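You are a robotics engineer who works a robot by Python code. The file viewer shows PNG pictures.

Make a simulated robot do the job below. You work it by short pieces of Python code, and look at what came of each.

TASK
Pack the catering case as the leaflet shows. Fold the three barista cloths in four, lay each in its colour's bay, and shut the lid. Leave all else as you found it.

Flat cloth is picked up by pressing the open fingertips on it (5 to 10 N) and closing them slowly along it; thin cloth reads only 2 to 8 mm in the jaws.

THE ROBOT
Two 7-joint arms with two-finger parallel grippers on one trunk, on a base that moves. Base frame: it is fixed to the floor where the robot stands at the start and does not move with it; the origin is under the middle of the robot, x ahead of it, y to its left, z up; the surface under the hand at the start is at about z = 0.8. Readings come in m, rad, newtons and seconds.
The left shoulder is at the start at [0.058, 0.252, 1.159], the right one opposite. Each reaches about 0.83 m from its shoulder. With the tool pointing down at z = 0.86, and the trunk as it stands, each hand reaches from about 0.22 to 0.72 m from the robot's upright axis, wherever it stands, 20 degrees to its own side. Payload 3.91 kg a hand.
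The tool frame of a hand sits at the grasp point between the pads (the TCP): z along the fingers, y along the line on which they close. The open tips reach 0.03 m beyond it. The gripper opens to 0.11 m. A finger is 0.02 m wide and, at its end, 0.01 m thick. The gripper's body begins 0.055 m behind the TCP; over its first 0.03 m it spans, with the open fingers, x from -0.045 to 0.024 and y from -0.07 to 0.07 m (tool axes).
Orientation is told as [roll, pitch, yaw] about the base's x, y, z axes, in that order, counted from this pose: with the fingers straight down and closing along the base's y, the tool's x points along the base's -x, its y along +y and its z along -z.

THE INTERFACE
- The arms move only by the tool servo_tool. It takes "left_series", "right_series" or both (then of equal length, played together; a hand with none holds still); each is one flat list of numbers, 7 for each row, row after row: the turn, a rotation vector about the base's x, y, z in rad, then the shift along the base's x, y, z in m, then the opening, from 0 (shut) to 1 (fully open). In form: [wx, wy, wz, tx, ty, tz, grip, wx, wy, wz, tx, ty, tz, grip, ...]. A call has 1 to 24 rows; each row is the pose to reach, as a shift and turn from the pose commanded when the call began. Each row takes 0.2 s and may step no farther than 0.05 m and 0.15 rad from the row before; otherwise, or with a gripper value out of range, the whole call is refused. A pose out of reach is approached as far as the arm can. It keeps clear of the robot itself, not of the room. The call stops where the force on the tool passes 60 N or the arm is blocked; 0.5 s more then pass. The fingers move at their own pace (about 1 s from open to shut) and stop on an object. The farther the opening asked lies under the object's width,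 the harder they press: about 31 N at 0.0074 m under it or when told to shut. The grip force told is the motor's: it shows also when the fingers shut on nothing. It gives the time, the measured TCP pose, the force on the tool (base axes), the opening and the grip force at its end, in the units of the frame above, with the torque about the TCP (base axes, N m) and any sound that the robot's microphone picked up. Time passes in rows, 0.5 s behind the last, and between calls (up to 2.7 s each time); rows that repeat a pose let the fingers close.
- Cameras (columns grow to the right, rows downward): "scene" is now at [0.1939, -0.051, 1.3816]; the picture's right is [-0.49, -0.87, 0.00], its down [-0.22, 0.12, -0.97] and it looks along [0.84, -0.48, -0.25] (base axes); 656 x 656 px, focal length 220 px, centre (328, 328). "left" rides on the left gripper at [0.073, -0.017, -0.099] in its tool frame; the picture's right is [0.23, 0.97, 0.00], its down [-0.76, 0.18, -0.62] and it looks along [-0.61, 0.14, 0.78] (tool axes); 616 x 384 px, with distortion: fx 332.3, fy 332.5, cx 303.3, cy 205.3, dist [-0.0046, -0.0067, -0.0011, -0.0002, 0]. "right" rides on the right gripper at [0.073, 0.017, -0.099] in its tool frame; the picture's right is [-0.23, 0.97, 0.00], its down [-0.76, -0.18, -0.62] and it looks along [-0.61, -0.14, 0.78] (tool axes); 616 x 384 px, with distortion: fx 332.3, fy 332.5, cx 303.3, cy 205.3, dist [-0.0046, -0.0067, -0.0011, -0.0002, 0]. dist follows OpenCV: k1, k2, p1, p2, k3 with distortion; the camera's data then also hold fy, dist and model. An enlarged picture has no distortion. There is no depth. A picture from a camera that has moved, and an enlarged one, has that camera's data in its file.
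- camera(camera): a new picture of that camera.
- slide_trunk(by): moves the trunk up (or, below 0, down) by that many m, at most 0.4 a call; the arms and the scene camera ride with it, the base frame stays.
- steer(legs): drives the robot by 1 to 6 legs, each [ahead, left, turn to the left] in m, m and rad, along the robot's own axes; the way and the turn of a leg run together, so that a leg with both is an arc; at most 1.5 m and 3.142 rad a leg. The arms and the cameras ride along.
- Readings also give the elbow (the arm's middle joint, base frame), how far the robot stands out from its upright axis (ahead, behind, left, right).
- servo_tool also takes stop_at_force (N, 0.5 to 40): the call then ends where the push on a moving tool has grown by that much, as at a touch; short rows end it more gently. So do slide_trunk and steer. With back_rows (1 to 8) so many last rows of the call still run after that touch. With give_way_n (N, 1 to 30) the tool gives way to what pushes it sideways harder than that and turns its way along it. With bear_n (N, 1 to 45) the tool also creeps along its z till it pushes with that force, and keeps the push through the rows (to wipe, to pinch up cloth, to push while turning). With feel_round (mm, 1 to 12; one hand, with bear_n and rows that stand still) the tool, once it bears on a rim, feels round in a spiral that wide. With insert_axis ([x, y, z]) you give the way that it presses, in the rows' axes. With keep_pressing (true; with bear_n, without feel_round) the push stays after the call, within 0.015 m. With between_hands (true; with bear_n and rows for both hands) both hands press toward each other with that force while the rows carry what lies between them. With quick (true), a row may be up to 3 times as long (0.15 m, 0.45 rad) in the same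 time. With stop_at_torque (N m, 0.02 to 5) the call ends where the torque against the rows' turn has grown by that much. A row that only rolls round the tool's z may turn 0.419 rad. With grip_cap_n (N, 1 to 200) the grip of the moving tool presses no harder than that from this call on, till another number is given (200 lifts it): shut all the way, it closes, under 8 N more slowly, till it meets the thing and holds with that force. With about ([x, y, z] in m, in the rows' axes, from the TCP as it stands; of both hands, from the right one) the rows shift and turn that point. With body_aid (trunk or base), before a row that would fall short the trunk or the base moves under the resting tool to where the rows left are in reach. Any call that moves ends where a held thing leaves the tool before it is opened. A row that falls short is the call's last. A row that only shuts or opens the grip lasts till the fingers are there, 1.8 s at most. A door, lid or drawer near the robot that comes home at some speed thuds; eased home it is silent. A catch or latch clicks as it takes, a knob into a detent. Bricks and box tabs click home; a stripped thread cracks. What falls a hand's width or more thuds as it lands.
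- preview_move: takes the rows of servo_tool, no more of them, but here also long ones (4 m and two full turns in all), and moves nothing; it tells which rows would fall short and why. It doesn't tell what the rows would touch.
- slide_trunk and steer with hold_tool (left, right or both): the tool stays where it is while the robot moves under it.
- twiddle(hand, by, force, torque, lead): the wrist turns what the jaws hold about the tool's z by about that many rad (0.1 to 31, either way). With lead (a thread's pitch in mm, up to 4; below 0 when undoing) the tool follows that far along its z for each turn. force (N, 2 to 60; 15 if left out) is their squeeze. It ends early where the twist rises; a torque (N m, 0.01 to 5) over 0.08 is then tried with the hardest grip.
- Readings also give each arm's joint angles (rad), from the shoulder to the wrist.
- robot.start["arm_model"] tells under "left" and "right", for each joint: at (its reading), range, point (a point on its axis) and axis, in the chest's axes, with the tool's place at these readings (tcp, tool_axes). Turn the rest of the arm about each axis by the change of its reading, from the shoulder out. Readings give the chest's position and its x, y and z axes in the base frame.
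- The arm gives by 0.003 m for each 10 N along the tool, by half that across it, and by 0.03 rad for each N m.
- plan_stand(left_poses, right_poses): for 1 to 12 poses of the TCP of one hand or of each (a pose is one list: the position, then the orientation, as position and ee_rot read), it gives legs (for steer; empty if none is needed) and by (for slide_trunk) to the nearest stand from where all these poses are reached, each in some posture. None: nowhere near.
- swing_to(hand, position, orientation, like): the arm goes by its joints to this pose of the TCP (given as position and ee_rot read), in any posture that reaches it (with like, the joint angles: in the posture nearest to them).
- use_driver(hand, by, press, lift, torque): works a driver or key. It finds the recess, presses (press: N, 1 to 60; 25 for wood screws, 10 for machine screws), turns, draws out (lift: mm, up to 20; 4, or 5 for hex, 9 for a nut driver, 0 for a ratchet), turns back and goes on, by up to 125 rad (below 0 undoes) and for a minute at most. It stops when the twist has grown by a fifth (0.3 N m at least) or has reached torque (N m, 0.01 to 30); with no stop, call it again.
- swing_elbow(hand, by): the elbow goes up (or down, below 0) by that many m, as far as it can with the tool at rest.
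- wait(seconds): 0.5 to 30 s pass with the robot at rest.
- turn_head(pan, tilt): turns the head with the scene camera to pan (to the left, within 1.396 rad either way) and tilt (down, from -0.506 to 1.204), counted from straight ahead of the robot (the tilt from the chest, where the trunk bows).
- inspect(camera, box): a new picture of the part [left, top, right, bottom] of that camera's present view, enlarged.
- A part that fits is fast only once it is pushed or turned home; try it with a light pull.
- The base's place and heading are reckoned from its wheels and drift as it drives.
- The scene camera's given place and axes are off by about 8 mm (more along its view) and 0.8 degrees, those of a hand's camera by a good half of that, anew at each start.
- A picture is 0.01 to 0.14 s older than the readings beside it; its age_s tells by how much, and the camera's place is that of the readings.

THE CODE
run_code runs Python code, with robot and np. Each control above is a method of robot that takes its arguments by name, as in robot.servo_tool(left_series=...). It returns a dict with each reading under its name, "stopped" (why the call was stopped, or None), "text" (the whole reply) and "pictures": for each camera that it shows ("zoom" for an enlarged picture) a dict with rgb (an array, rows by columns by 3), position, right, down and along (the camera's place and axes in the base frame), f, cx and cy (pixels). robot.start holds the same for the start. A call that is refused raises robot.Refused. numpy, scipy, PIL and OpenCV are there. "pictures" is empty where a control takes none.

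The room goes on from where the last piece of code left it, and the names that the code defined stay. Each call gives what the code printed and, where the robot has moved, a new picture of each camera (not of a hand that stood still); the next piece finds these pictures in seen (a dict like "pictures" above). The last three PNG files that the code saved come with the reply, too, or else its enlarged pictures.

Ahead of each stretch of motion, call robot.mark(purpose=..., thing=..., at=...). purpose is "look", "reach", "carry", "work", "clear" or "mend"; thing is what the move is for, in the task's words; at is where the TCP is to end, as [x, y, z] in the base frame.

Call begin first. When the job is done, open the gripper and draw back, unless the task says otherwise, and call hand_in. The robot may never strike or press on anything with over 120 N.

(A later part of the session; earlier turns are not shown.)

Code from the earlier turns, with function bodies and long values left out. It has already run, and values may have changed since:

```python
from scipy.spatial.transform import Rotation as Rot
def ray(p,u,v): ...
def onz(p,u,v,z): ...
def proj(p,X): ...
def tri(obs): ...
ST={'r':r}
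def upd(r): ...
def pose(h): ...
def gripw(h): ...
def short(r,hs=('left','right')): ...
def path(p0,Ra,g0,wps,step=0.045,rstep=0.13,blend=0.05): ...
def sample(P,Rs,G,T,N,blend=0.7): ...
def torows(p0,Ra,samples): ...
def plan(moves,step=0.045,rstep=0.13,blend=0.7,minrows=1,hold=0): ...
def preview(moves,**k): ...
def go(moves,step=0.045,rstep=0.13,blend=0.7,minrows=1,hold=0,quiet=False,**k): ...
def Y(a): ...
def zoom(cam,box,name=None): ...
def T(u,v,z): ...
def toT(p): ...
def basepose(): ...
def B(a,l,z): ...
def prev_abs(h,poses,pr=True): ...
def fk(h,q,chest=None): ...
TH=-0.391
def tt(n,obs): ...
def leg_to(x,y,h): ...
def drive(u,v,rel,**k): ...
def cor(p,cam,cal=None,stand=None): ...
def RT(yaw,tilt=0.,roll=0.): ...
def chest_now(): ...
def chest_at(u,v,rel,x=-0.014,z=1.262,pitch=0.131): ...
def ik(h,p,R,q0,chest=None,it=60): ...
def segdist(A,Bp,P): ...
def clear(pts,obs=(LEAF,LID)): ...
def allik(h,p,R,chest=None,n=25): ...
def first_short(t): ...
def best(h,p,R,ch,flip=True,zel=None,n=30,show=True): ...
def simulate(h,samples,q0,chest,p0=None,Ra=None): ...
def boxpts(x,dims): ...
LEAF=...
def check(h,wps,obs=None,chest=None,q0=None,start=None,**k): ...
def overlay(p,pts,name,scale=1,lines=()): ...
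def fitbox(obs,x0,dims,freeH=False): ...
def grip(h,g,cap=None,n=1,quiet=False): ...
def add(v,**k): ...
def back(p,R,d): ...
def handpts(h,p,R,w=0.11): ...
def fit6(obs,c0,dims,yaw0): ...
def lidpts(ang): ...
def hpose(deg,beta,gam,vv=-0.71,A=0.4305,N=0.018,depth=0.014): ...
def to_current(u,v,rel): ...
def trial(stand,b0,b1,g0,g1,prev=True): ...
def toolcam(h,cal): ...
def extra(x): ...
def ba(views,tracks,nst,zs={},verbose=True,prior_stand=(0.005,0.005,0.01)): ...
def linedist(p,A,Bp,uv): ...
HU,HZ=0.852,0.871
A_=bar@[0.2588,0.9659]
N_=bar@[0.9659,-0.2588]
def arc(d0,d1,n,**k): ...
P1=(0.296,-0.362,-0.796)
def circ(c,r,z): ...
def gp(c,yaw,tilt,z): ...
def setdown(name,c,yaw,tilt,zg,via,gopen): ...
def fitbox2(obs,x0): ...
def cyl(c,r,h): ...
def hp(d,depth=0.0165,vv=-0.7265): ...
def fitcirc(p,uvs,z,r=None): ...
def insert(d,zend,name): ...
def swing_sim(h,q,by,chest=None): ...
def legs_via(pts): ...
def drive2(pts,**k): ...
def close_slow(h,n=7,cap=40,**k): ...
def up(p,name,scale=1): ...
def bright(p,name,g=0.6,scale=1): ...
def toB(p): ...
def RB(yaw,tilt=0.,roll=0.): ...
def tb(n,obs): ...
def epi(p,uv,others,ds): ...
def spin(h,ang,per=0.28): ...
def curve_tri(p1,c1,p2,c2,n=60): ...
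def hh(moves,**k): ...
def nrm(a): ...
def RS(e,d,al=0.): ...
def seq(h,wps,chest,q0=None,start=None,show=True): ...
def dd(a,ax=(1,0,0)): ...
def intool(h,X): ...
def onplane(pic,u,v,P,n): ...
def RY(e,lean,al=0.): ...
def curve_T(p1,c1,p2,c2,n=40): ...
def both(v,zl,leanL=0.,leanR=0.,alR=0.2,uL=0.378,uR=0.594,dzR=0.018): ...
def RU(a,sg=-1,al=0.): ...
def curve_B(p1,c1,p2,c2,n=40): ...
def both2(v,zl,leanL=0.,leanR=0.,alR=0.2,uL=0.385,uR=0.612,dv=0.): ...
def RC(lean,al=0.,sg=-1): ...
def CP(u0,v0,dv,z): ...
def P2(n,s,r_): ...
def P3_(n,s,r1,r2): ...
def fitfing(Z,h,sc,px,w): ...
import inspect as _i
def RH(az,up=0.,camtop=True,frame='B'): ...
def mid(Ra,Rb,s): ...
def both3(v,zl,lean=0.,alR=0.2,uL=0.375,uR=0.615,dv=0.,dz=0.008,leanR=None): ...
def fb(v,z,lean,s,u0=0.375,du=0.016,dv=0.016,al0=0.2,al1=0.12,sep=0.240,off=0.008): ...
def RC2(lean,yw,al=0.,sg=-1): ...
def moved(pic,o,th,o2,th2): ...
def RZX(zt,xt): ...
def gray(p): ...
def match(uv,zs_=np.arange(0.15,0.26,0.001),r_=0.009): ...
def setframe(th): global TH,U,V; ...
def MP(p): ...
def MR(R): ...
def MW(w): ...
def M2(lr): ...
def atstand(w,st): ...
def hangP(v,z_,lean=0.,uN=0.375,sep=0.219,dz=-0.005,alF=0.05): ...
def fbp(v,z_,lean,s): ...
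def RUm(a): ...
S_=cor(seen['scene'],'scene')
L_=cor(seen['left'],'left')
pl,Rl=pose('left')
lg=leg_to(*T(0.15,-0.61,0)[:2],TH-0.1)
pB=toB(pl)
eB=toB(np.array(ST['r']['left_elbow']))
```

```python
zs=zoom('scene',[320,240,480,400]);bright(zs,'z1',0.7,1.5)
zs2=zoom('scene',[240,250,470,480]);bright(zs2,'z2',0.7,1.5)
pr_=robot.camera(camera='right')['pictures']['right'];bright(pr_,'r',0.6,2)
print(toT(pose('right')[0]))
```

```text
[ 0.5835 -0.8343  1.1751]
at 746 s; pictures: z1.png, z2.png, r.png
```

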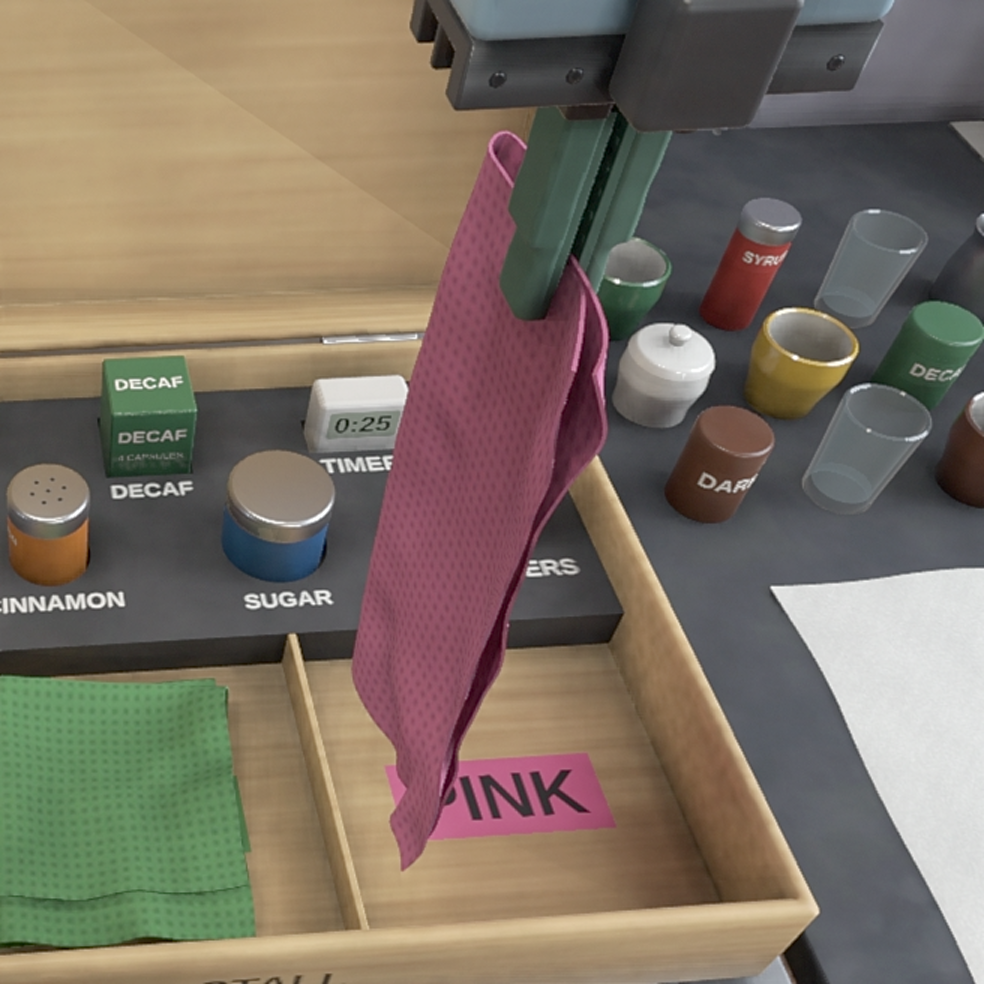

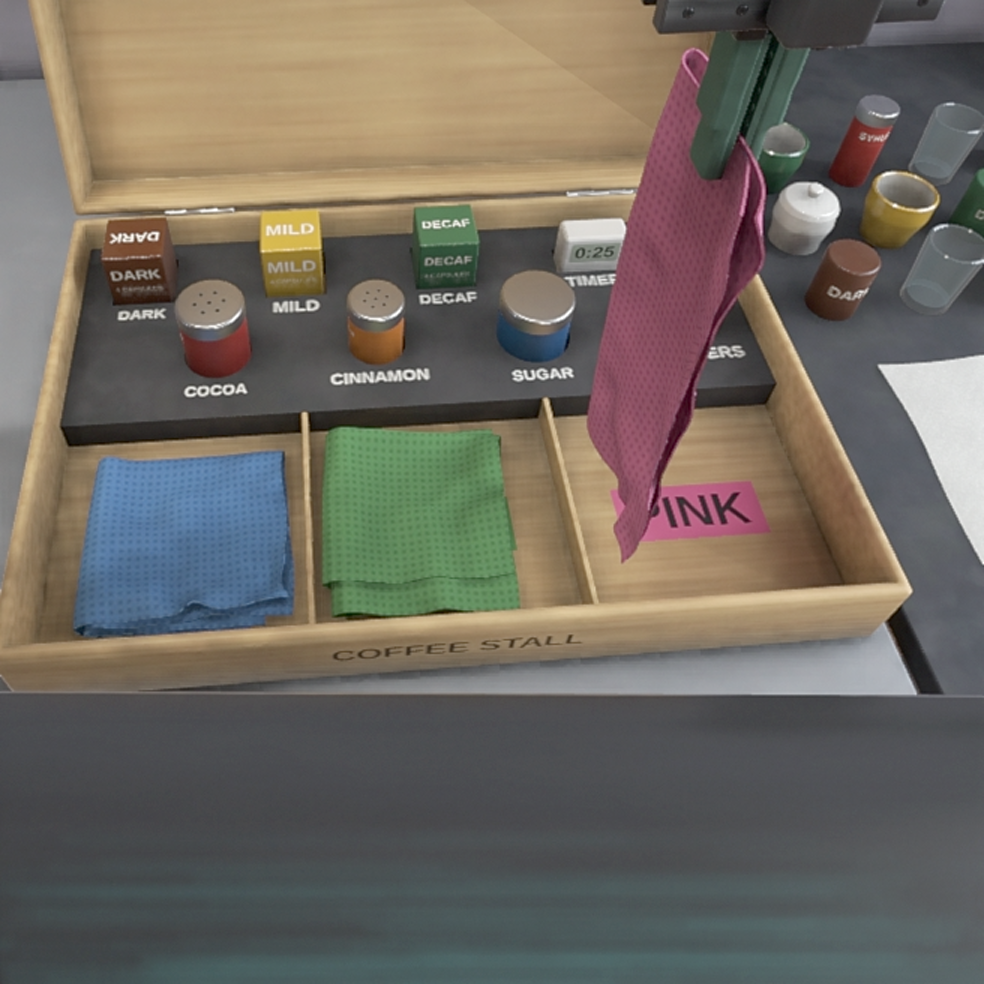

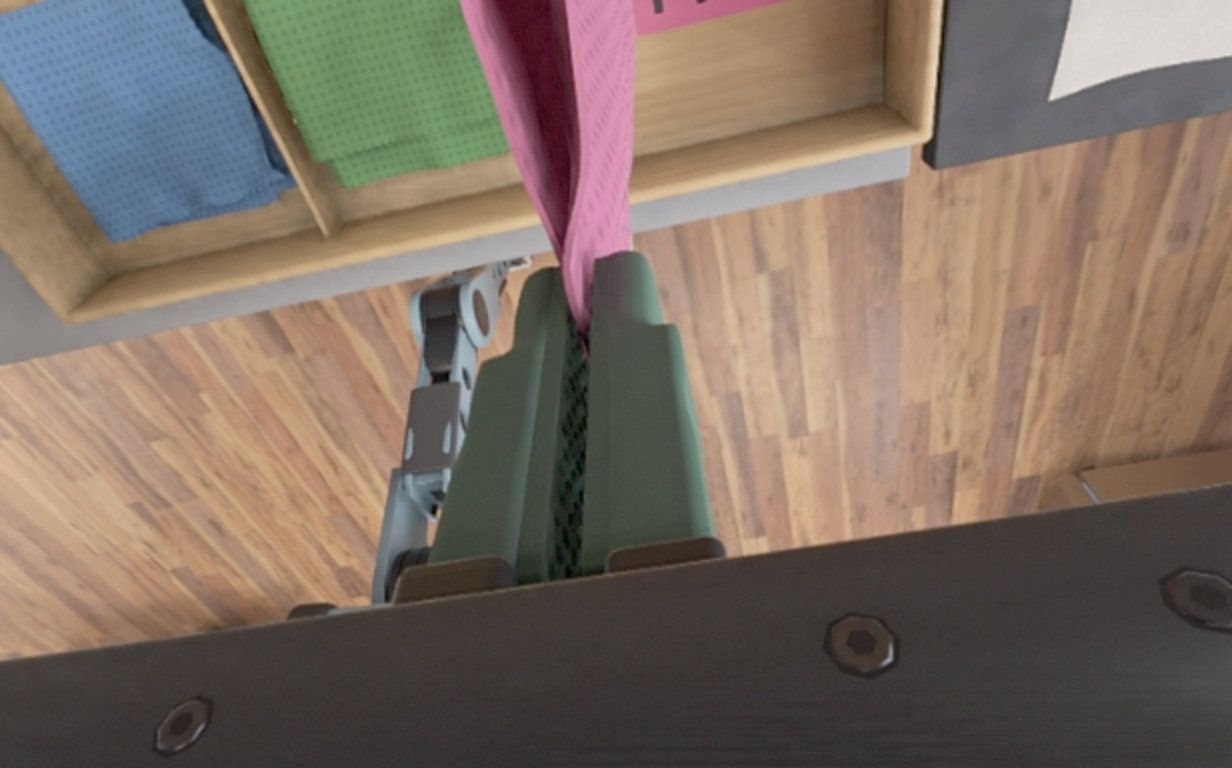

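```python
S_=cor(zs,'scene');S2_=cor(zs2,'scene');R_=cor(pr_,'right');L_=cor(seen['left'],'left')
for n,uv,z_ in [('div2 back top',(292,635),0.838),('div2 front',(364,928),0.838),('floor back L',(305,660),0.812),('floor back R',(610,641),0.812),('floor right',(720,898),0.812),('inner top corner',(797,897),0.873),('inner top front',(100,948),0.873),('inner top right back',(580,470),0.873)]:
    print(n,toT(onz(S_,uv[0]/1.5,uv[1]/1.5,z_)))
for n,uv,z_ in [('inner top L',(12,645),0.873),('inner top R',(898,583),0.873),('outer R',(912,591),0.873),('div1 back',(305,413),0.838),('floor back L',(68,444),0.812),('back L top',(76,220),0.873)]:
    print('S2',n,toT(onz(S2_,uv[0]/1.5,uv[1]/1.5,z_)))
for n,uv,z_ in [('floor corner R',(884,104),0.812),('floor front',(640,157),0.812),('floor front L',(112,274),0.812)]: print('R',n,toT(onz(R_,uv[0]/2,uv[1]/2,z_)))
for n,uv in [('c1',(405,870)),('c2',(392,818)),('fold bot',(353,680)),('mid bot',(395,755))]:
    print(n,[toT(onz(S_,uv[0]/1.5,uv[1]/1.5,z_)) for z_ in (0.87,0.885,0.90)])
```

```text
div2 back top [ 0.6823 -0.8175  0.838 ]
div2 front [ 0.5113 -0.8138  0.838 ]
floor back L [ 0.6834 -0.8288  0.812 ]
floor back R [ 0.6799 -1.005   0.812 ]
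floor right [ 0.5214 -1.0002  0.812 ]
inner top corner [ 0.4914 -0.9987  0.873 ]
inner top front [ 0.4976 -0.6876  0.873 ]
inner top right back [ 0.7575 -0.997   0.873 ]
S2 inner top L [ 0.5031 -0.4441  0.873 ]
S2 inner top R [ 0.4902 -0.9989  0.873 ]
S2 outer R [ 0.4841 -1.0052  0.873 ]
S2 div1 back [ 0.6867 -0.6287  0.838 ]
S2 floor back L [ 0.6936 -0.441   0.812 ]
S2 back L top [ 0.8892 -0.44    0.873 ]
R floor corner R [ 0.4992 -1.0089  0.812 ]
R floor front [ 0.5033 -0.8457  0.812 ]
R floor front L [ 0.513  -0.4336  0.812 ]
c1 [array([ 0.5225, -0.8298,  0.87  ]), array([ 0.5151, -0.8247,  0.885 ]), array([ 0.5077, -0.8195,  0.9   ])]
c2 [array([ 0.5491, -0.831 ,  0.87  ]), array([ 0.541 , -0.8258,  0.885 ]), array([ 0.5329, -0.8206,  0.9   ])]
fold bot [array([ 0.6278, -0.8322,  0.87  ]), array([ 0.6175, -0.827 ,  0.885 ]), array([ 0.6073, -0.8218,  0.9   ])]
mid bot [array([ 0.5825, -0.8415,  0.87  ]), array([ 0.5735, -0.8361,  0.885 ]), array([ 0.5645, -0.8306,  0.9   ])]
at 746 s; pictures: none, as the robot has not moved
```

```python
u0,v0=0.593,-0.835
def RP(lean,yw=-0.023): return Rot.from_euler('z',yw).as_matrix()@RY((-1,0,0),-lean,0.)
def PP(dv,z_): return T(u0-0.023*dv,v0-dv,z_)
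R=RP(0)
W2=[(PP(0.003,1.14),R,0),(PP(0.002,1.116),R,0),(PP(0.009,1.105),R,0),(PP(0.031,1.085),R,0),(PP(0.082,1.04),R,0),(PP(0.123,1.002),R,0),(PP(0.152,0.968),R,0)]
W3=[(PP(0.10,0.968),RP(.35),0),(PP(0.045,0.93),RP(.52),0),(PP(0.018,0.889),RP(.65),0),(PP(0.015,0.852),RP(.7),0)]
seq('right',W2[-2:]+W3,chest_now());t=preview({'right':W2},step=0.015)
if 'every row' in t:
    robot.mark(purpose='work',thing='pink barista cloth',at=list(map(float,W2[-1][0])))
    r=go({'right':W2},step=0.015)
    zs=zoom('scene',[350,305,460,415]);bright(zs,'z1',0.7)
```

```text
r [ 0.59  -0.958  1.002] err 0.000 mg 0.50 [ 1.92  0.84 -2.06  1.74  1.66 -1.22 -2.37] el [ 0.36 -1.13  1.29] wr [ 0.59 -0.96  1.19]
   r [ 0.59  -0.987  0.968] err 0.000 mg 0.48 [ 1.87  0.87 -2.09  1.69  1.63 -1.16 -2.44] el [ 0.35 -1.14  1.28] wr [ 0.59 -0.99  1.16]
   r [ 0.591 -0.935  0.968] err 0.000 mg 0.39 [ 1.9   0.59 -2.17  1.72  1.47 -1.36 -2.09] el [ 0.41 -1.07  1.29] wr [ 0.59 -0.87  1.15]
   r [ 0.592 -0.88   0.93 ] err 0.000 mg 0.36 [ 1.8   0.34 -2.21  1.6   1.44 -1.45 -1.93] el [ 0.45 -1.    1.27] wr [ 0.59 -0.79  1.09]
   r [ 0.593 -0.853  0.889] err 0.000 mg 0.31 [ 1.69  0.16 -2.25  1.44  1.42 -1.5  -1.88] el [ 0.47 -0.95  1.23] wr [ 0.6  -0.74  1.04]
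   r [ 0.593 -0.85   0.852] err 0.000 mg 0.28 [ 1.6   0.09 -2.29  1.31  1.39 -1.5  -1.88] el [ 0.47 -0.92  1.2 ] wr [ 0.6  -0.73  1.  ]
19 rows: every row is in reach
right: p=[ 0.1053 -1.1461  0.9699] rpy=[-0.001  0.     2.666] F=[-0.3, 0.5, 0.0] T=[-0.02, 0.01, -0.07] w=0.0027 gf=30.9 q=[1.862, 0.869, -2.082, 1.686, 1.627, -1.168, -2.438] el=[-0.1813, -1.178, 1.2791]
t=750.6 base=[-0.1264, -0.6373, -0.546] chest=[-0.14, -0.6297, 1.2592] trunk=[-0.51, 0.004] stopped=None
  right joints allow a turn about the tool's z of: [5.411, -0.524]
at 751 s; pictures: scene, right, z1.png
```

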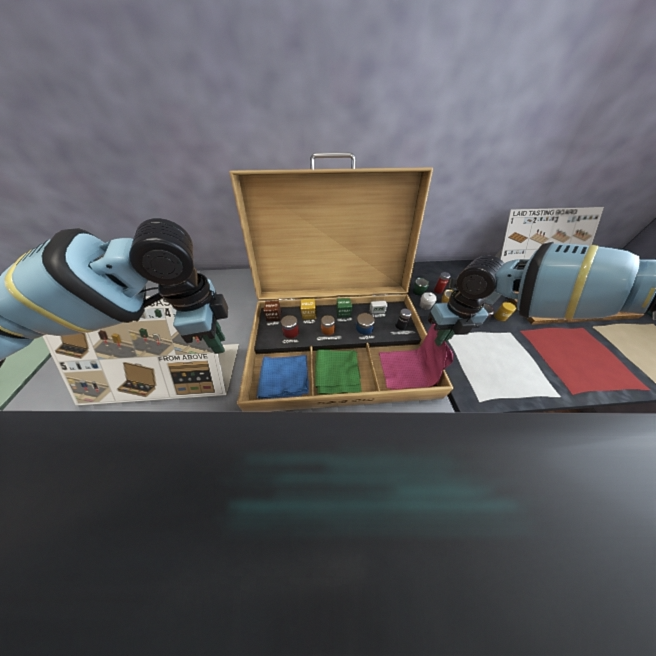

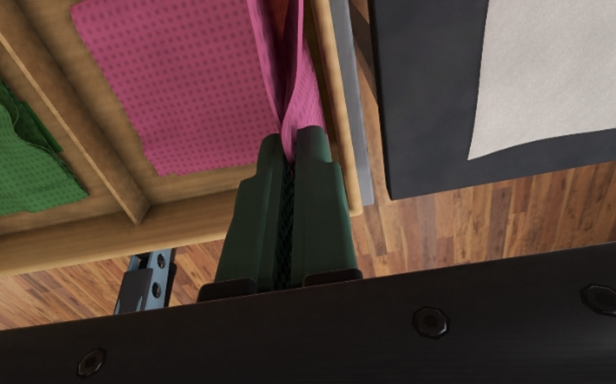

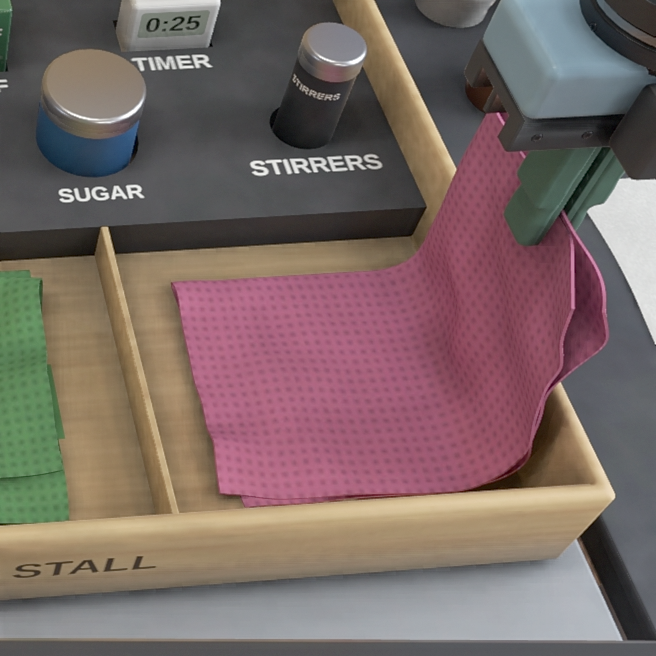

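```python
S_=cor(zs,'scene')
hn=toT(onz(S_,220,493,0.815));hn2=toT(onz(S_,245,506,0.813));hf=toT(onz(S_,172,283,0.817));print(hn,hn2,hf,toT(onz(S_,385,269,0.818)),toT(onz(S_,440,492,0.816)))
vh=(hn[1]+hf[1])/2-0.002;yw=-np.arctan2(-(hf[1]-hn[1]),hf[0]-hn[0]);print(vh,yw)
ue=0.591;yw=float(np.clip(yw,-0.06,0.0))
W3=[(T(ue,vh-0.095,0.968),RP(.35,yw),0),(T(ue,vh-0.04,0.93),RP(.52,yw),0),(T(ue,vh-0.012,0.888),RP(.65,yw),0),(T(ue,vh-0.008,0.853),RP(.7,yw),0)]
t=preview({'right':W3},step=0.015,rstep=0.09)
if 'every row' in t:
    robot.mark(purpose='work',thing='pink barista cloth',at=list(map(float,W3[-1][0])))
    r=go({'right':W3},step=0.015,rstep=0.09)
    zs=zoom('scene',[360,320,450,410]);bright(zs,'z1',0.7)
    pr_=robot.camera(camera='right')['pictures']['right'];bright(pr_,'r',0.6,2)
```

```text
[ 0.5294 -0.8462  0.815 ] [ 0.5223 -0.8574  0.813 ] [ 0.6559 -0.8535  0.817 ] [ 0.6531 -0.9764  0.818 ] [ 0.5188 -0.9561  0.816 ]
-0.8518282674357409 -0.05777959979108058
15 rows: every row is in reach
right: p=[ 0.1561 -1.031   0.8526] rpy=[ 0.699 -0.003  2.637] F=[0.0, 0.1, 0.8] T=[0.01, 0.0, 0.0] w=0.0027 gf=30.8 q=[1.541, 0.166, -2.178, 1.326, 1.299, -1.578, -1.883] el=[0.0037, -1.0519, 1.1847]
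t=754.5 base=[-0.1264, -0.6373, -0.546] chest=[-0.1407, -0.63, 1.2608] trunk=[-0.51, 0.004] stopped=None
  right joints allow a turn about the tool's z of: [5.061, -1.047]
at 755 s; pictures: scene, right, z1.png, r.png
```

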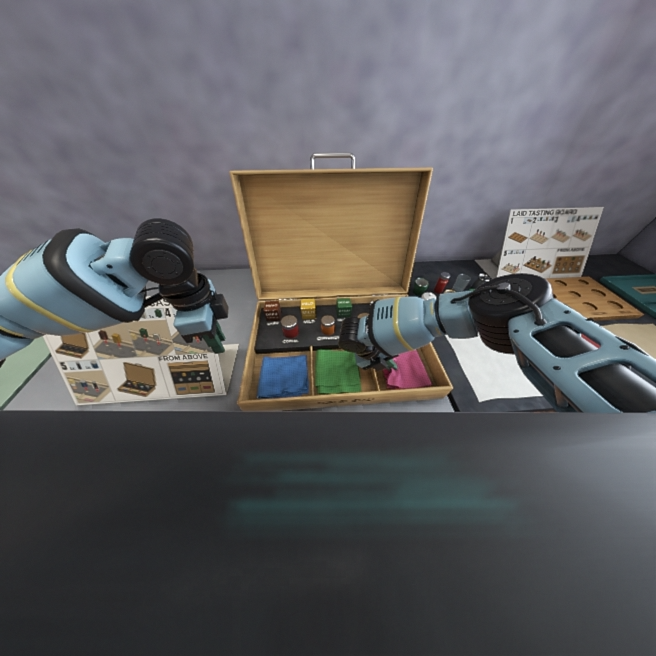

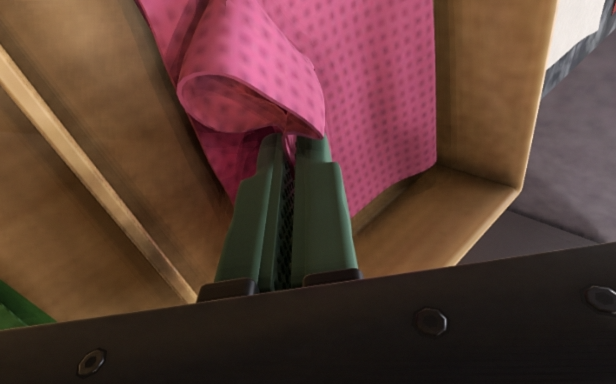

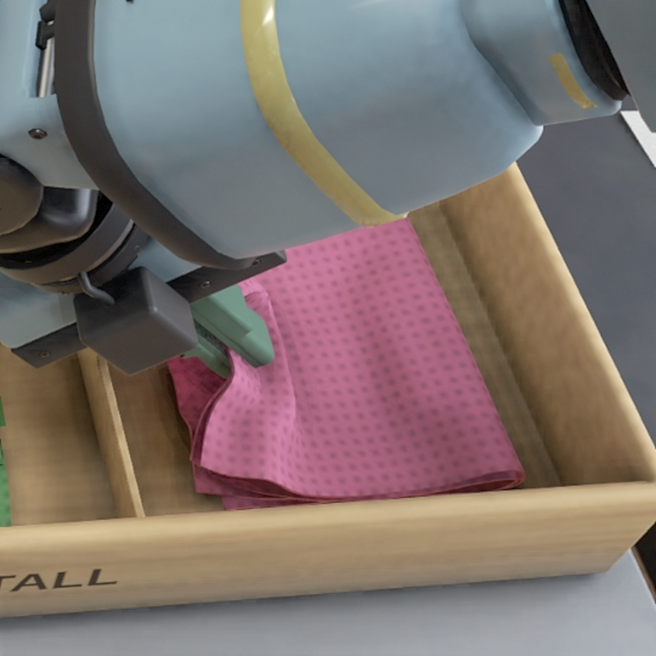

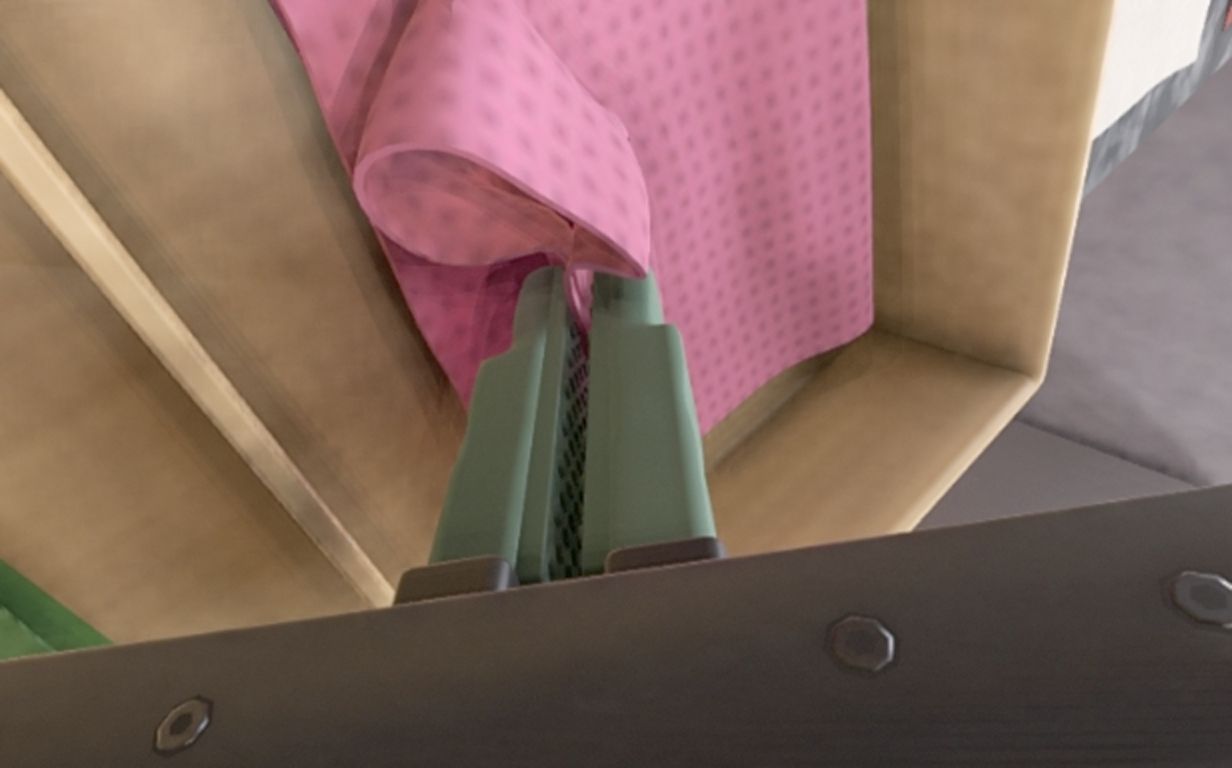

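```python
p4,R4=pose('right')
robot.mark(purpose='clear',thing='pink barista cloth',at=list(map(float,back(p4,R4,0.065))))
r=go({'right':[(p4,R4,0.12)]},minrows=2,quiet=True)
r=go({'right':[(back(p4,R4,0.065),R4,0.14)]},step=0.014)
zs=zoom('scene',[360,320,450,410]);bright(zs,'z1',0.7)
pr_=robot.camera(camera='right')['pictures']['right'];bright(pr_,'r',0.6,2)
```

```text
right: p=[ 0.1751 -0.9938  0.9015] rpy=[0.705 0.    2.64 ] F=[0.0, 0.8, 0.1] T=[-0.03, 0.01, -0.02] w=0.0147 gf=0.0 q=[1.609, 0.112, -2.108, 1.367, 1.363, -1.688, -1.859] el=[0.0212, -1.0388, 1.2074]
t=757.0 base=[-0.1264, -0.6373, -0.546] chest=[-0.1406, -0.6298, 1.2608] trunk=[-0.51, 0.004] stopped=None
  right joints allow a turn about the tool's z of: [4.887, -1.047]
at 757 s; pictures: scene, right, z1.png, r.png
```

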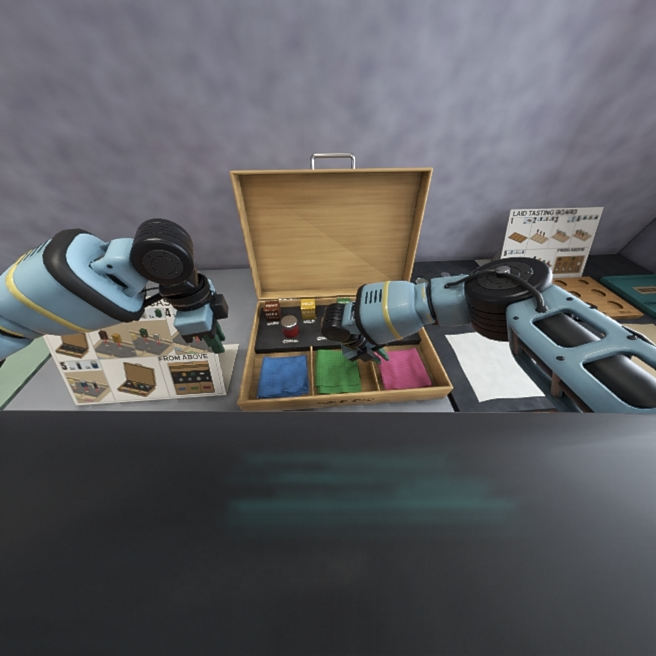

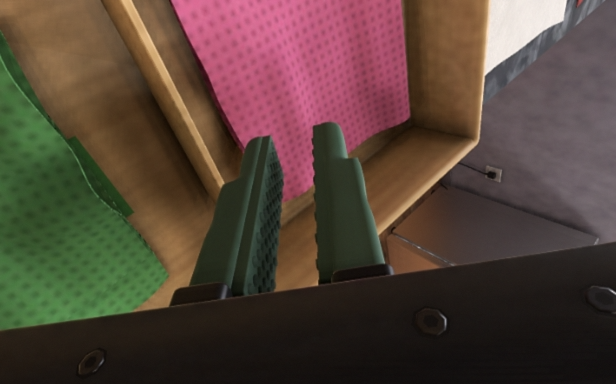

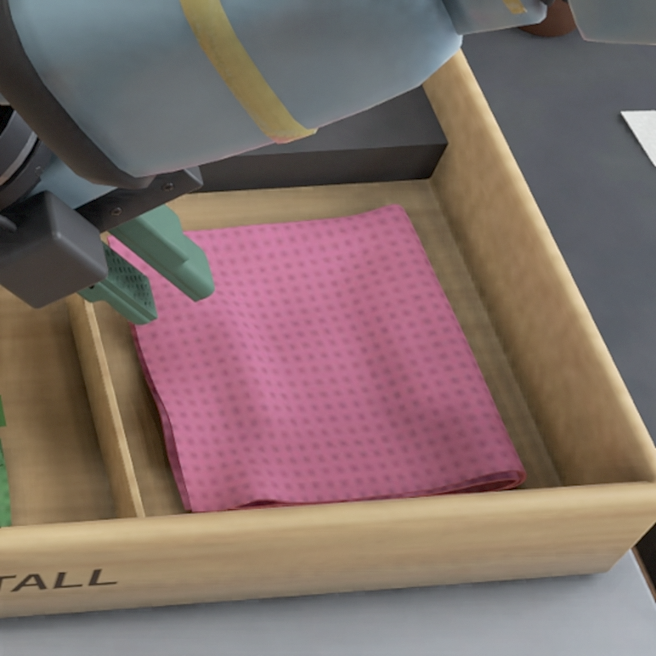

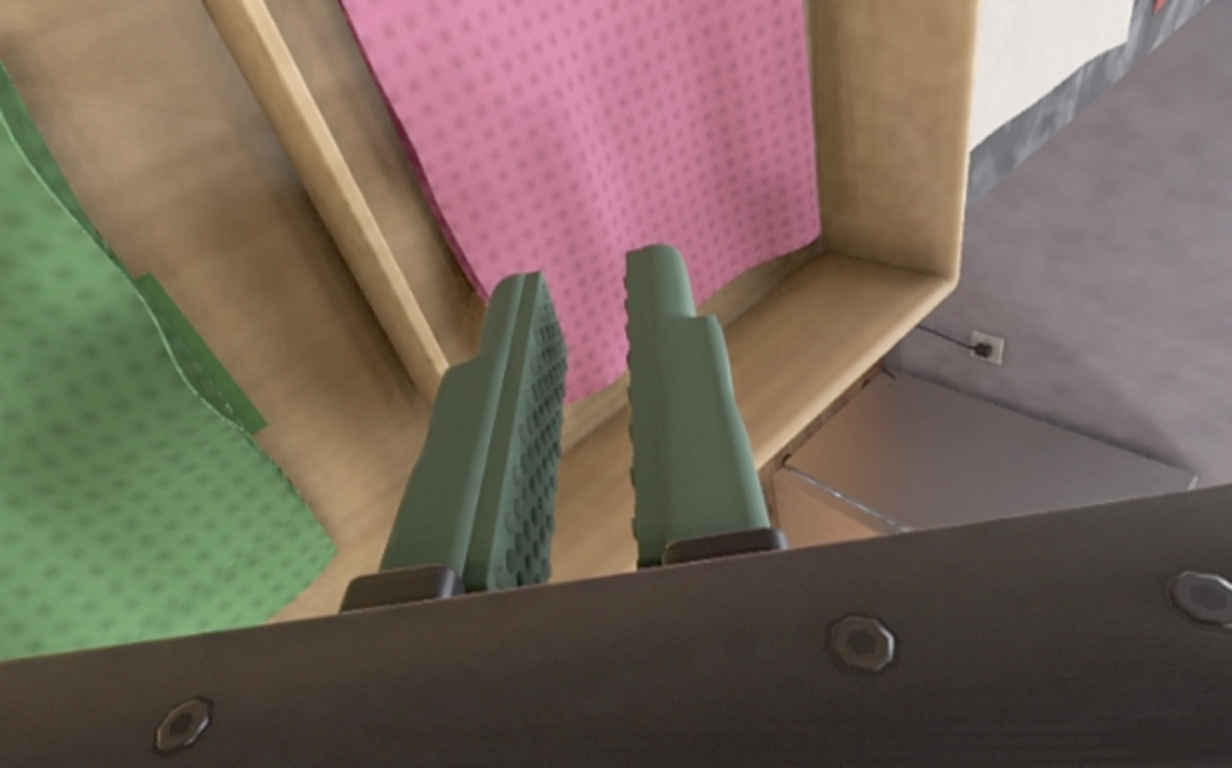

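```python
zb=zoom('scene',[250,338,320,408]);bright(zb,'z1',0.7,1.3)
zg=zoom('scene',[303,335,373,405]);bright(zg,'z2',0.7,1.3)
zl=zoom('left',[190,50,430,270]);bright(zl,'z3',0.6,2)
```

```text
at 757 s; pictures: z1.png, z2.png, z3.png
```

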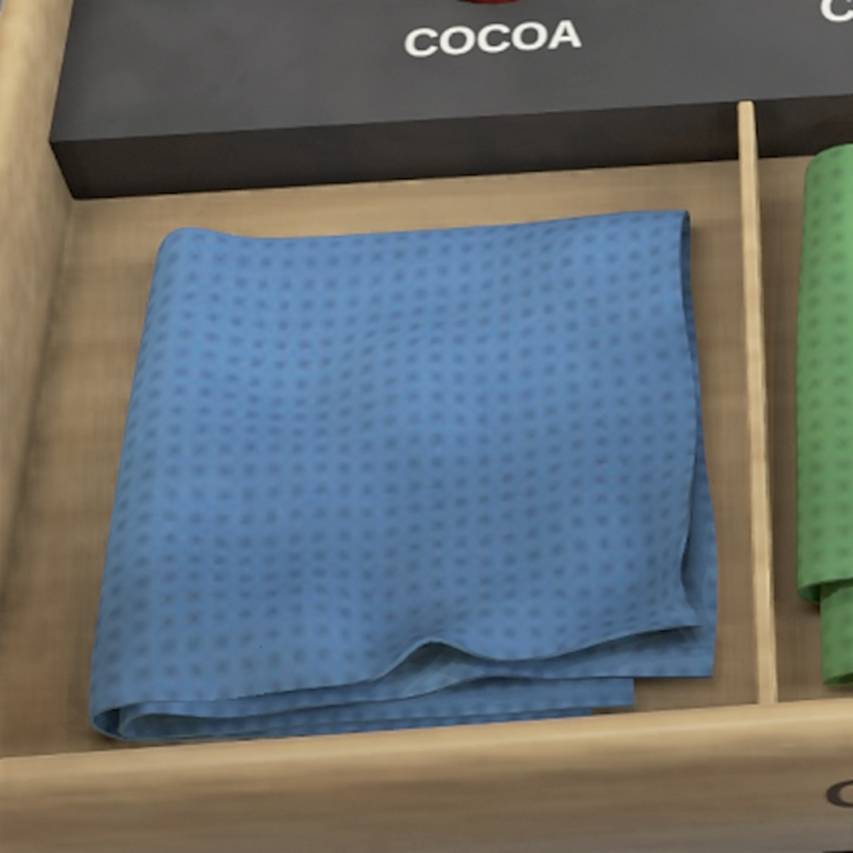

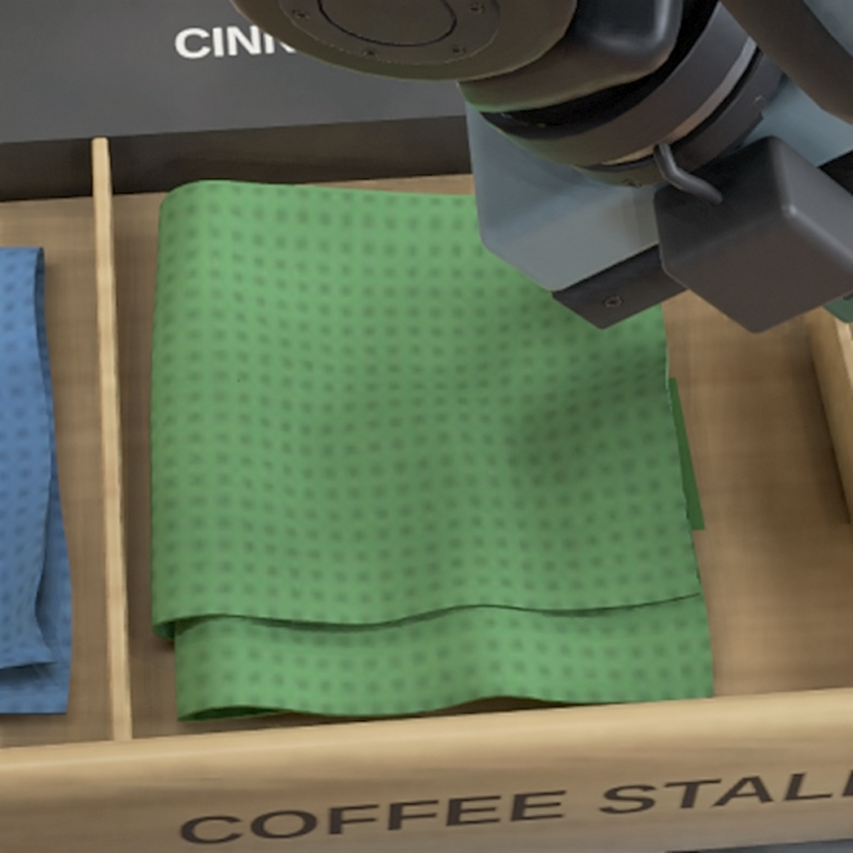

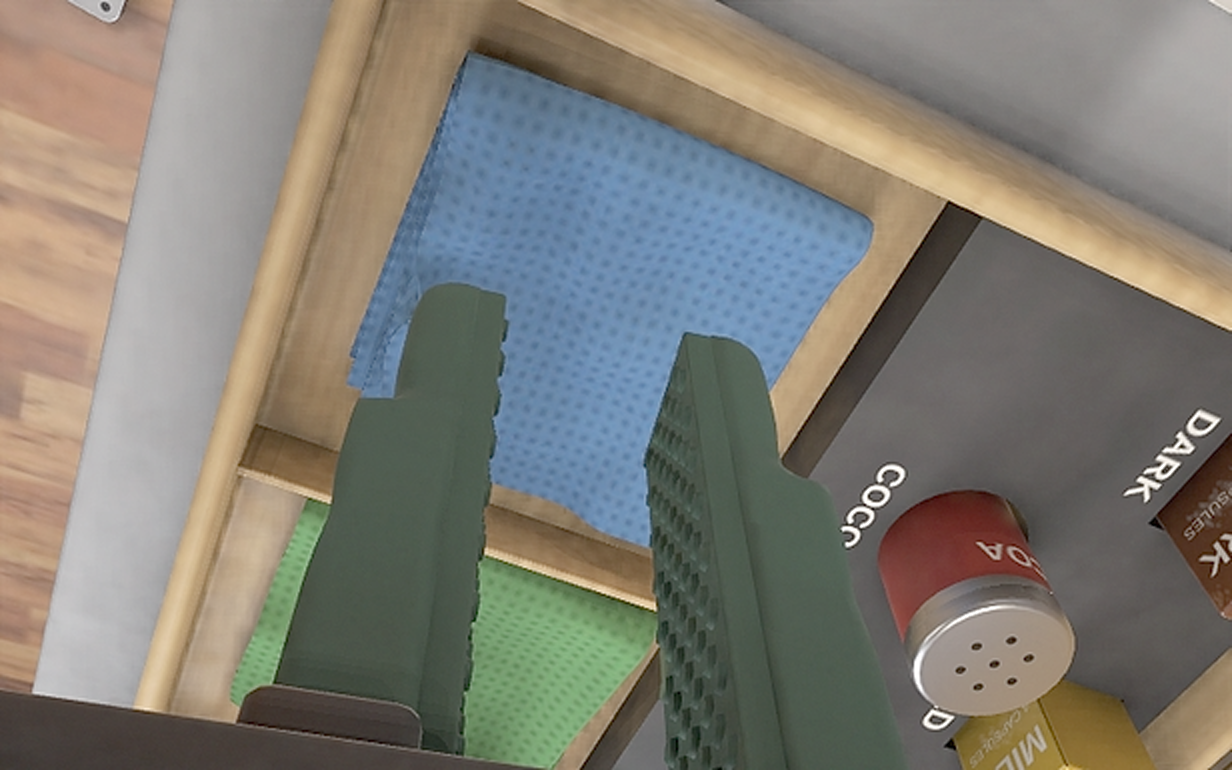

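```python
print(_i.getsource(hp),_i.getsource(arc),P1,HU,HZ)
zh=zoom('scene',[220,130,450,360]);bright(zh,'z1',0.7,1.5)
zh2=zoom('scene',[300,135,370,205]);bright(zh2,'z2',0.7)
for d_ in (105,60,15,0):
    w_=hp(d_);print(d_,toT(w_[0]),'z',toT(w_[1][:,2]),'y',toT(w_[1][:,1]),'x',toT(w_[1][:,0]))
```

```text
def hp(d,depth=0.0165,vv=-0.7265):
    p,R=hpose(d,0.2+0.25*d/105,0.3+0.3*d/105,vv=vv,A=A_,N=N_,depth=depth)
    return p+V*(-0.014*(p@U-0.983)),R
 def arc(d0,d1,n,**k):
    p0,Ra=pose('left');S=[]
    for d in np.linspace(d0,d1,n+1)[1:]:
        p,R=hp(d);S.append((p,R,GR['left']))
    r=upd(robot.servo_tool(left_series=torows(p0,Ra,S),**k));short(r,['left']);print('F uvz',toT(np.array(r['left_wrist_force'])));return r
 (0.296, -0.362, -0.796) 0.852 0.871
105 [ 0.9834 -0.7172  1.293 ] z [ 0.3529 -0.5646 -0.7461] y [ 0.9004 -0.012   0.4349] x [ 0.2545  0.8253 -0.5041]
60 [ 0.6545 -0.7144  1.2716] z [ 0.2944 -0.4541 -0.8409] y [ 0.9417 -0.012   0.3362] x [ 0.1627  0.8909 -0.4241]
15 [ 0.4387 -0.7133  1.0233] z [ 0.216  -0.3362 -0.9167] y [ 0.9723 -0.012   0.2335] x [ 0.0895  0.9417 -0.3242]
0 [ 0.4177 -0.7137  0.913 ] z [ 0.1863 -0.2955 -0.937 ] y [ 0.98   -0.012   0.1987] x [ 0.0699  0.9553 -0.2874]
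at 757 s; pictures: z1.png, z2.png
```

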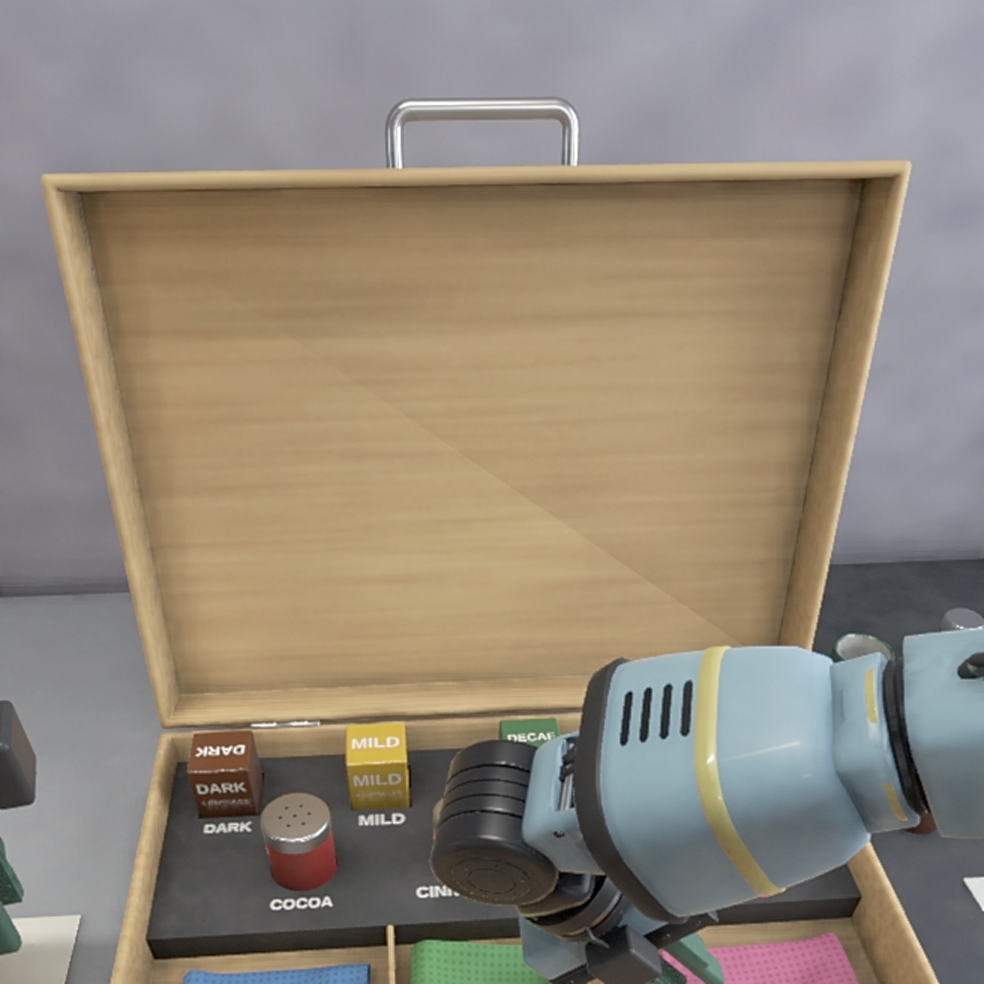

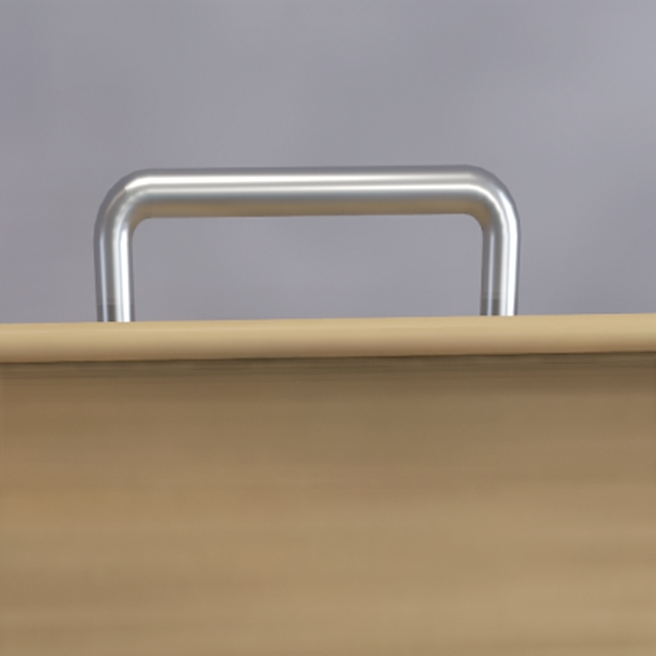

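```python
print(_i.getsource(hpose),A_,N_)
H_=cor(zh,'scene');H2=cor(zh2,'scene')
for uv in [(114,192),(308,191),(500,188)]: print('bar',toT(onz(H2,*uv,1.281)))
for n,uv,z_ in [('hinge',(285,724),0.871),('lid bottom L',(162,724),0.873),('lid top L',(42,178),0.871+0.397*np.sin(np.radians(105))),('lid top R',(911,164),0.871+0.397*np.sin(np.radians(105)))]:
    print(n,toT(onz(H_,uv[0]/1.5,uv[1]/1.5,z_)))
print('hinge R',toT(onz(S2_,602/1.5,193/1.5,0.871)),'hinge L',toT(onz(S2_,200/1.5,211/1.5,0.871)))
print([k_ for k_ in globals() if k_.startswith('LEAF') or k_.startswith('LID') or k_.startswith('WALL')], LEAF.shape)
```

```text
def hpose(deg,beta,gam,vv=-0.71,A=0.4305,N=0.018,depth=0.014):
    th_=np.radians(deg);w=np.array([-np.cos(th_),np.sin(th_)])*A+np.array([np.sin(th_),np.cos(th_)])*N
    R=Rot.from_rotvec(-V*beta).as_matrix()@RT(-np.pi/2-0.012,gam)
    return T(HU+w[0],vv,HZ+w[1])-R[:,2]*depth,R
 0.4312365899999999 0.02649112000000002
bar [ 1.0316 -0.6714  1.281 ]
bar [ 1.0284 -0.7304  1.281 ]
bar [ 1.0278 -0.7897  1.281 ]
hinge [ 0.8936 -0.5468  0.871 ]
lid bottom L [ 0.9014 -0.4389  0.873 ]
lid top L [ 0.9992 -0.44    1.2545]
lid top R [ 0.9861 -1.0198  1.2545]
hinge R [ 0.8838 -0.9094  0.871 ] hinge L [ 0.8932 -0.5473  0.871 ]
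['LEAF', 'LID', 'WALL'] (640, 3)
at 757 s; pictures: none, as the robot has not moved
```

```python
TR=dict(du=0.038,dv=-0.003,yaw=-0.012)
def trp(p):
    Rz=Rot.from_euler('z',TR['yaw']).as_matrix();c=T(0.852,-0.7265,0)
    return Rz@(p-c)+c+T(TR['du'],TR['dv'],0)
def hp2(d):
    p,R=hp(d);return trp(p),Rot.from_euler('z',TR['yaw']).as_matrix()@R
WRp=[(pose('right')[0]+[0,0,0.08],RP(0.45),0.14),(B(0.31,-0.43,1.03),RB(1.4),0.3)]
WLp=[(B(0.38,0.22,1.16),RB(-0.9,0.15),0.25)]
qR=seq('right',WRp,chest_now())[-1][2];qL=seq('left',WLp,chest_now())[-1][2]
PS=tuple(toT(trp(T(0.285,-0.362,0)))[:2])+(-0.796+TR['yaw'],);print(PS)
ch=chest_at(*PS)
def fromB(w,st):
    o,th=basepose();o2=T(st[0],st[1],0);Rz=Rot.from_euler('z',TH+st[2]-th).as_matrix();return (Rz@(w[0]-o)+o2,Rz@w[1],w[2])
st_=fromB(WLp[0],PS);print(toT(st_[0]),toT(fromB(WRp[-1],PS)[0]))
p105,R105=hp2(105)
WA=[(trp(T(0.82,-0.63,1.33)),mid(st_[1],R105,0.7),0.25),(back(p105,R105,0.06),R105,0.25),(p105,R105,0.25)]
_=seq('left',WA+[(*hp2(d_),0) for d_ in (90,75,60,45,30,15,3)],ch,q0=qL,start=st_[:2])
preview({'left':WLp,'right':WRp})
```

```text
r [ 0.589 -0.819  0.981] err 0.000 mg 0.34 [ 1.76  0.32 -1.96  1.62  1.45 -1.62 -1.9 ] el [ 0.46 -0.99  1.26] wr [ 0.59 -0.74  1.15]
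   r [ 0.43  -1.087  1.03 ] err 0.000 mg 0.36 [ 1.89  1.53 -1.89  2.16  1.5  -1.46 -0.77] el [ 0.15 -1.22  1.26] wr [ 0.43 -1.09  1.22]
   l [ 0.562 -0.447  1.16 ] err 0.000 mg 0.19 [ 1.51  0.9  -1.04  2.11  1.62 -1.82  0.28] el [ 0.44 -0.16  1.23] wr [ 0.55 -0.42  1.35]
(np.float64(0.3274147185348701), np.float64(-0.3582224069798978), -0.808)
[ 0.749  -0.4809  1.16  ] [ 0.2308 -0.8794  1.03  ]
   l [ 0.859 -0.633  1.33 ] err 0.000 mg 0.18 [ 1.84  0.55 -1.04  1.44  1.29 -1.73 -0.11] el [ 0.83 -0.29  1.32] wr [ 0.81 -0.55  1.49]
   l [ 1.001 -0.688  1.338] err 0.000 mg 0.32 [ 1.89  0.38 -1.06  0.77  1.17 -1.37 -0.59] el [ 0.8  -0.34  1.33] wr [ 0.93 -0.58  1.48]
   l [ 1.021 -0.722  1.293] err 0.000 mg 0.40 [ 1.88  0.22 -1.06  0.43  1.17 -1.22 -0.76] el [ 0.77 -0.39  1.33] wr [ 0.96 -0.61  1.43]
   l [ 0.911 -0.719  1.315] err 0.000 mg 0.54 [ 1.84  0.37 -1.1   1.07  1.13 -1.47 -0.28] el [ 0.8  -0.35  1.32] wr [ 0.85 -0.62  1.46]
   l [ 0.799 -0.717  1.308] err 0.000 mg 0.37 [ 1.82  0.34 -1.11  1.39  1.13 -1.64  0.06] el [ 0.8  -0.36  1.31] wr [ 0.74 -0.62  1.46]
   l [ 0.693 -0.715  1.272] err 0.000 mg 0.25 [ 1.78  0.24 -1.15  1.6   1.13 -1.75  0.36] el [ 0.78 -0.39  1.3 ] wr [ 0.64 -0.63  1.43]
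   l [ 0.6   -0.713  1.209] err 0.000 mg 0.21 [ 1.7   0.11 -1.22  1.73  1.1  -1.8   0.62] el [ 0.75 -0.42  1.27] wr [ 0.55 -0.63  1.37]
   l [ 0.526 -0.712  1.124] err 0.000 mg 0.21 [ 1.57 -0.02 -1.35  1.76  1.01 -1.78  0.81] el [ 0.72 -0.45  1.22] wr [ 0.48 -0.64  1.29]
   l [ 0.477 -0.711  1.023] err 0.000 mg 0.24 [ 1.42 -0.11 -1.51  1.69  0.88 -1.68  0.91] el [ 0.68 -0.46  1.17] wr [ 0.44 -0.65  1.2 ]
   l [ 0.458 -0.711  0.935] err 0.000 mg 0.25 [ 1.28 -0.15 -1.64  1.57  0.79 -1.55  0.92] el [ 0.66 -0.46  1.13] wr [ 0.42 -0.65  1.11]
17 rows: every row is in reach
at 757 s; pictures: scene
```

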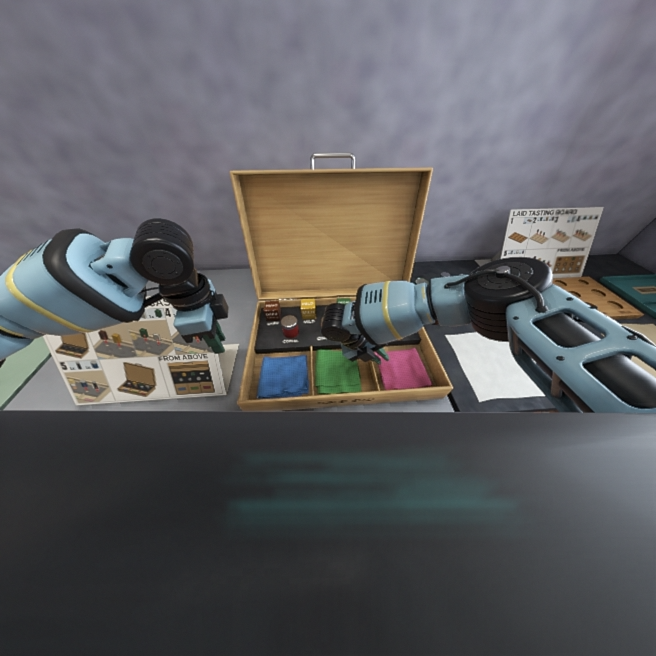

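```python
robot.mark(purpose='clear',thing='pink barista cloth',at=list(map(float,WRp[-1][0])))
r=go({'left':WLp,'right':WRp})
zc=zoom('scene',[235,250,460,475]);bright(zc,'z1',0.75,1.6)
zp=zoom('scene',[368,335,443,410]);bright(zp,'z2',0.7,1.3)
zlf=zoom('scene',[40,290,240,490]);bright(zlf,'z3',0.8,1.6)
```

```text
left: p=[ 0.3132 -0.6474  1.1602] rpy=[-0.001 -0.152 -1.446] F=[0.2, -0.4, 0.2] T=[-0.03, 0.02, -0.03] w=0.027 gf=0.1 q=[1.541, 0.913, -1.066, 2.11, 1.628, -1.796, 0.281] el=[0.3257, -0.3321, 1.2326]
right: p=[-0.0832 -1.1655  1.0306] rpy=[-0.006 -0.001  0.857] F=[-0.3, -0.3, -0.6] T=[0.02, -0.03, -0.01] w=0.0329 gf=0.1 q=[1.855, 1.532, -1.84, 2.164, 1.503, -1.461, -0.771] el=[-0.3946, -1.1589, 1.2556]
t=761.3 base=[-0.1264, -0.6373, -0.546] chest=[-0.1403, -0.6301, 1.2604] trunk=[-0.51, 0.004] stopped=None
  left joints allow a turn about the tool's z of: [3.142, -2.618]
  right joints allow a turn about the tool's z of: [3.665, -2.094]
at 761 s; pictures: scene, right, left, z1.png, z2.png, z3.png
```

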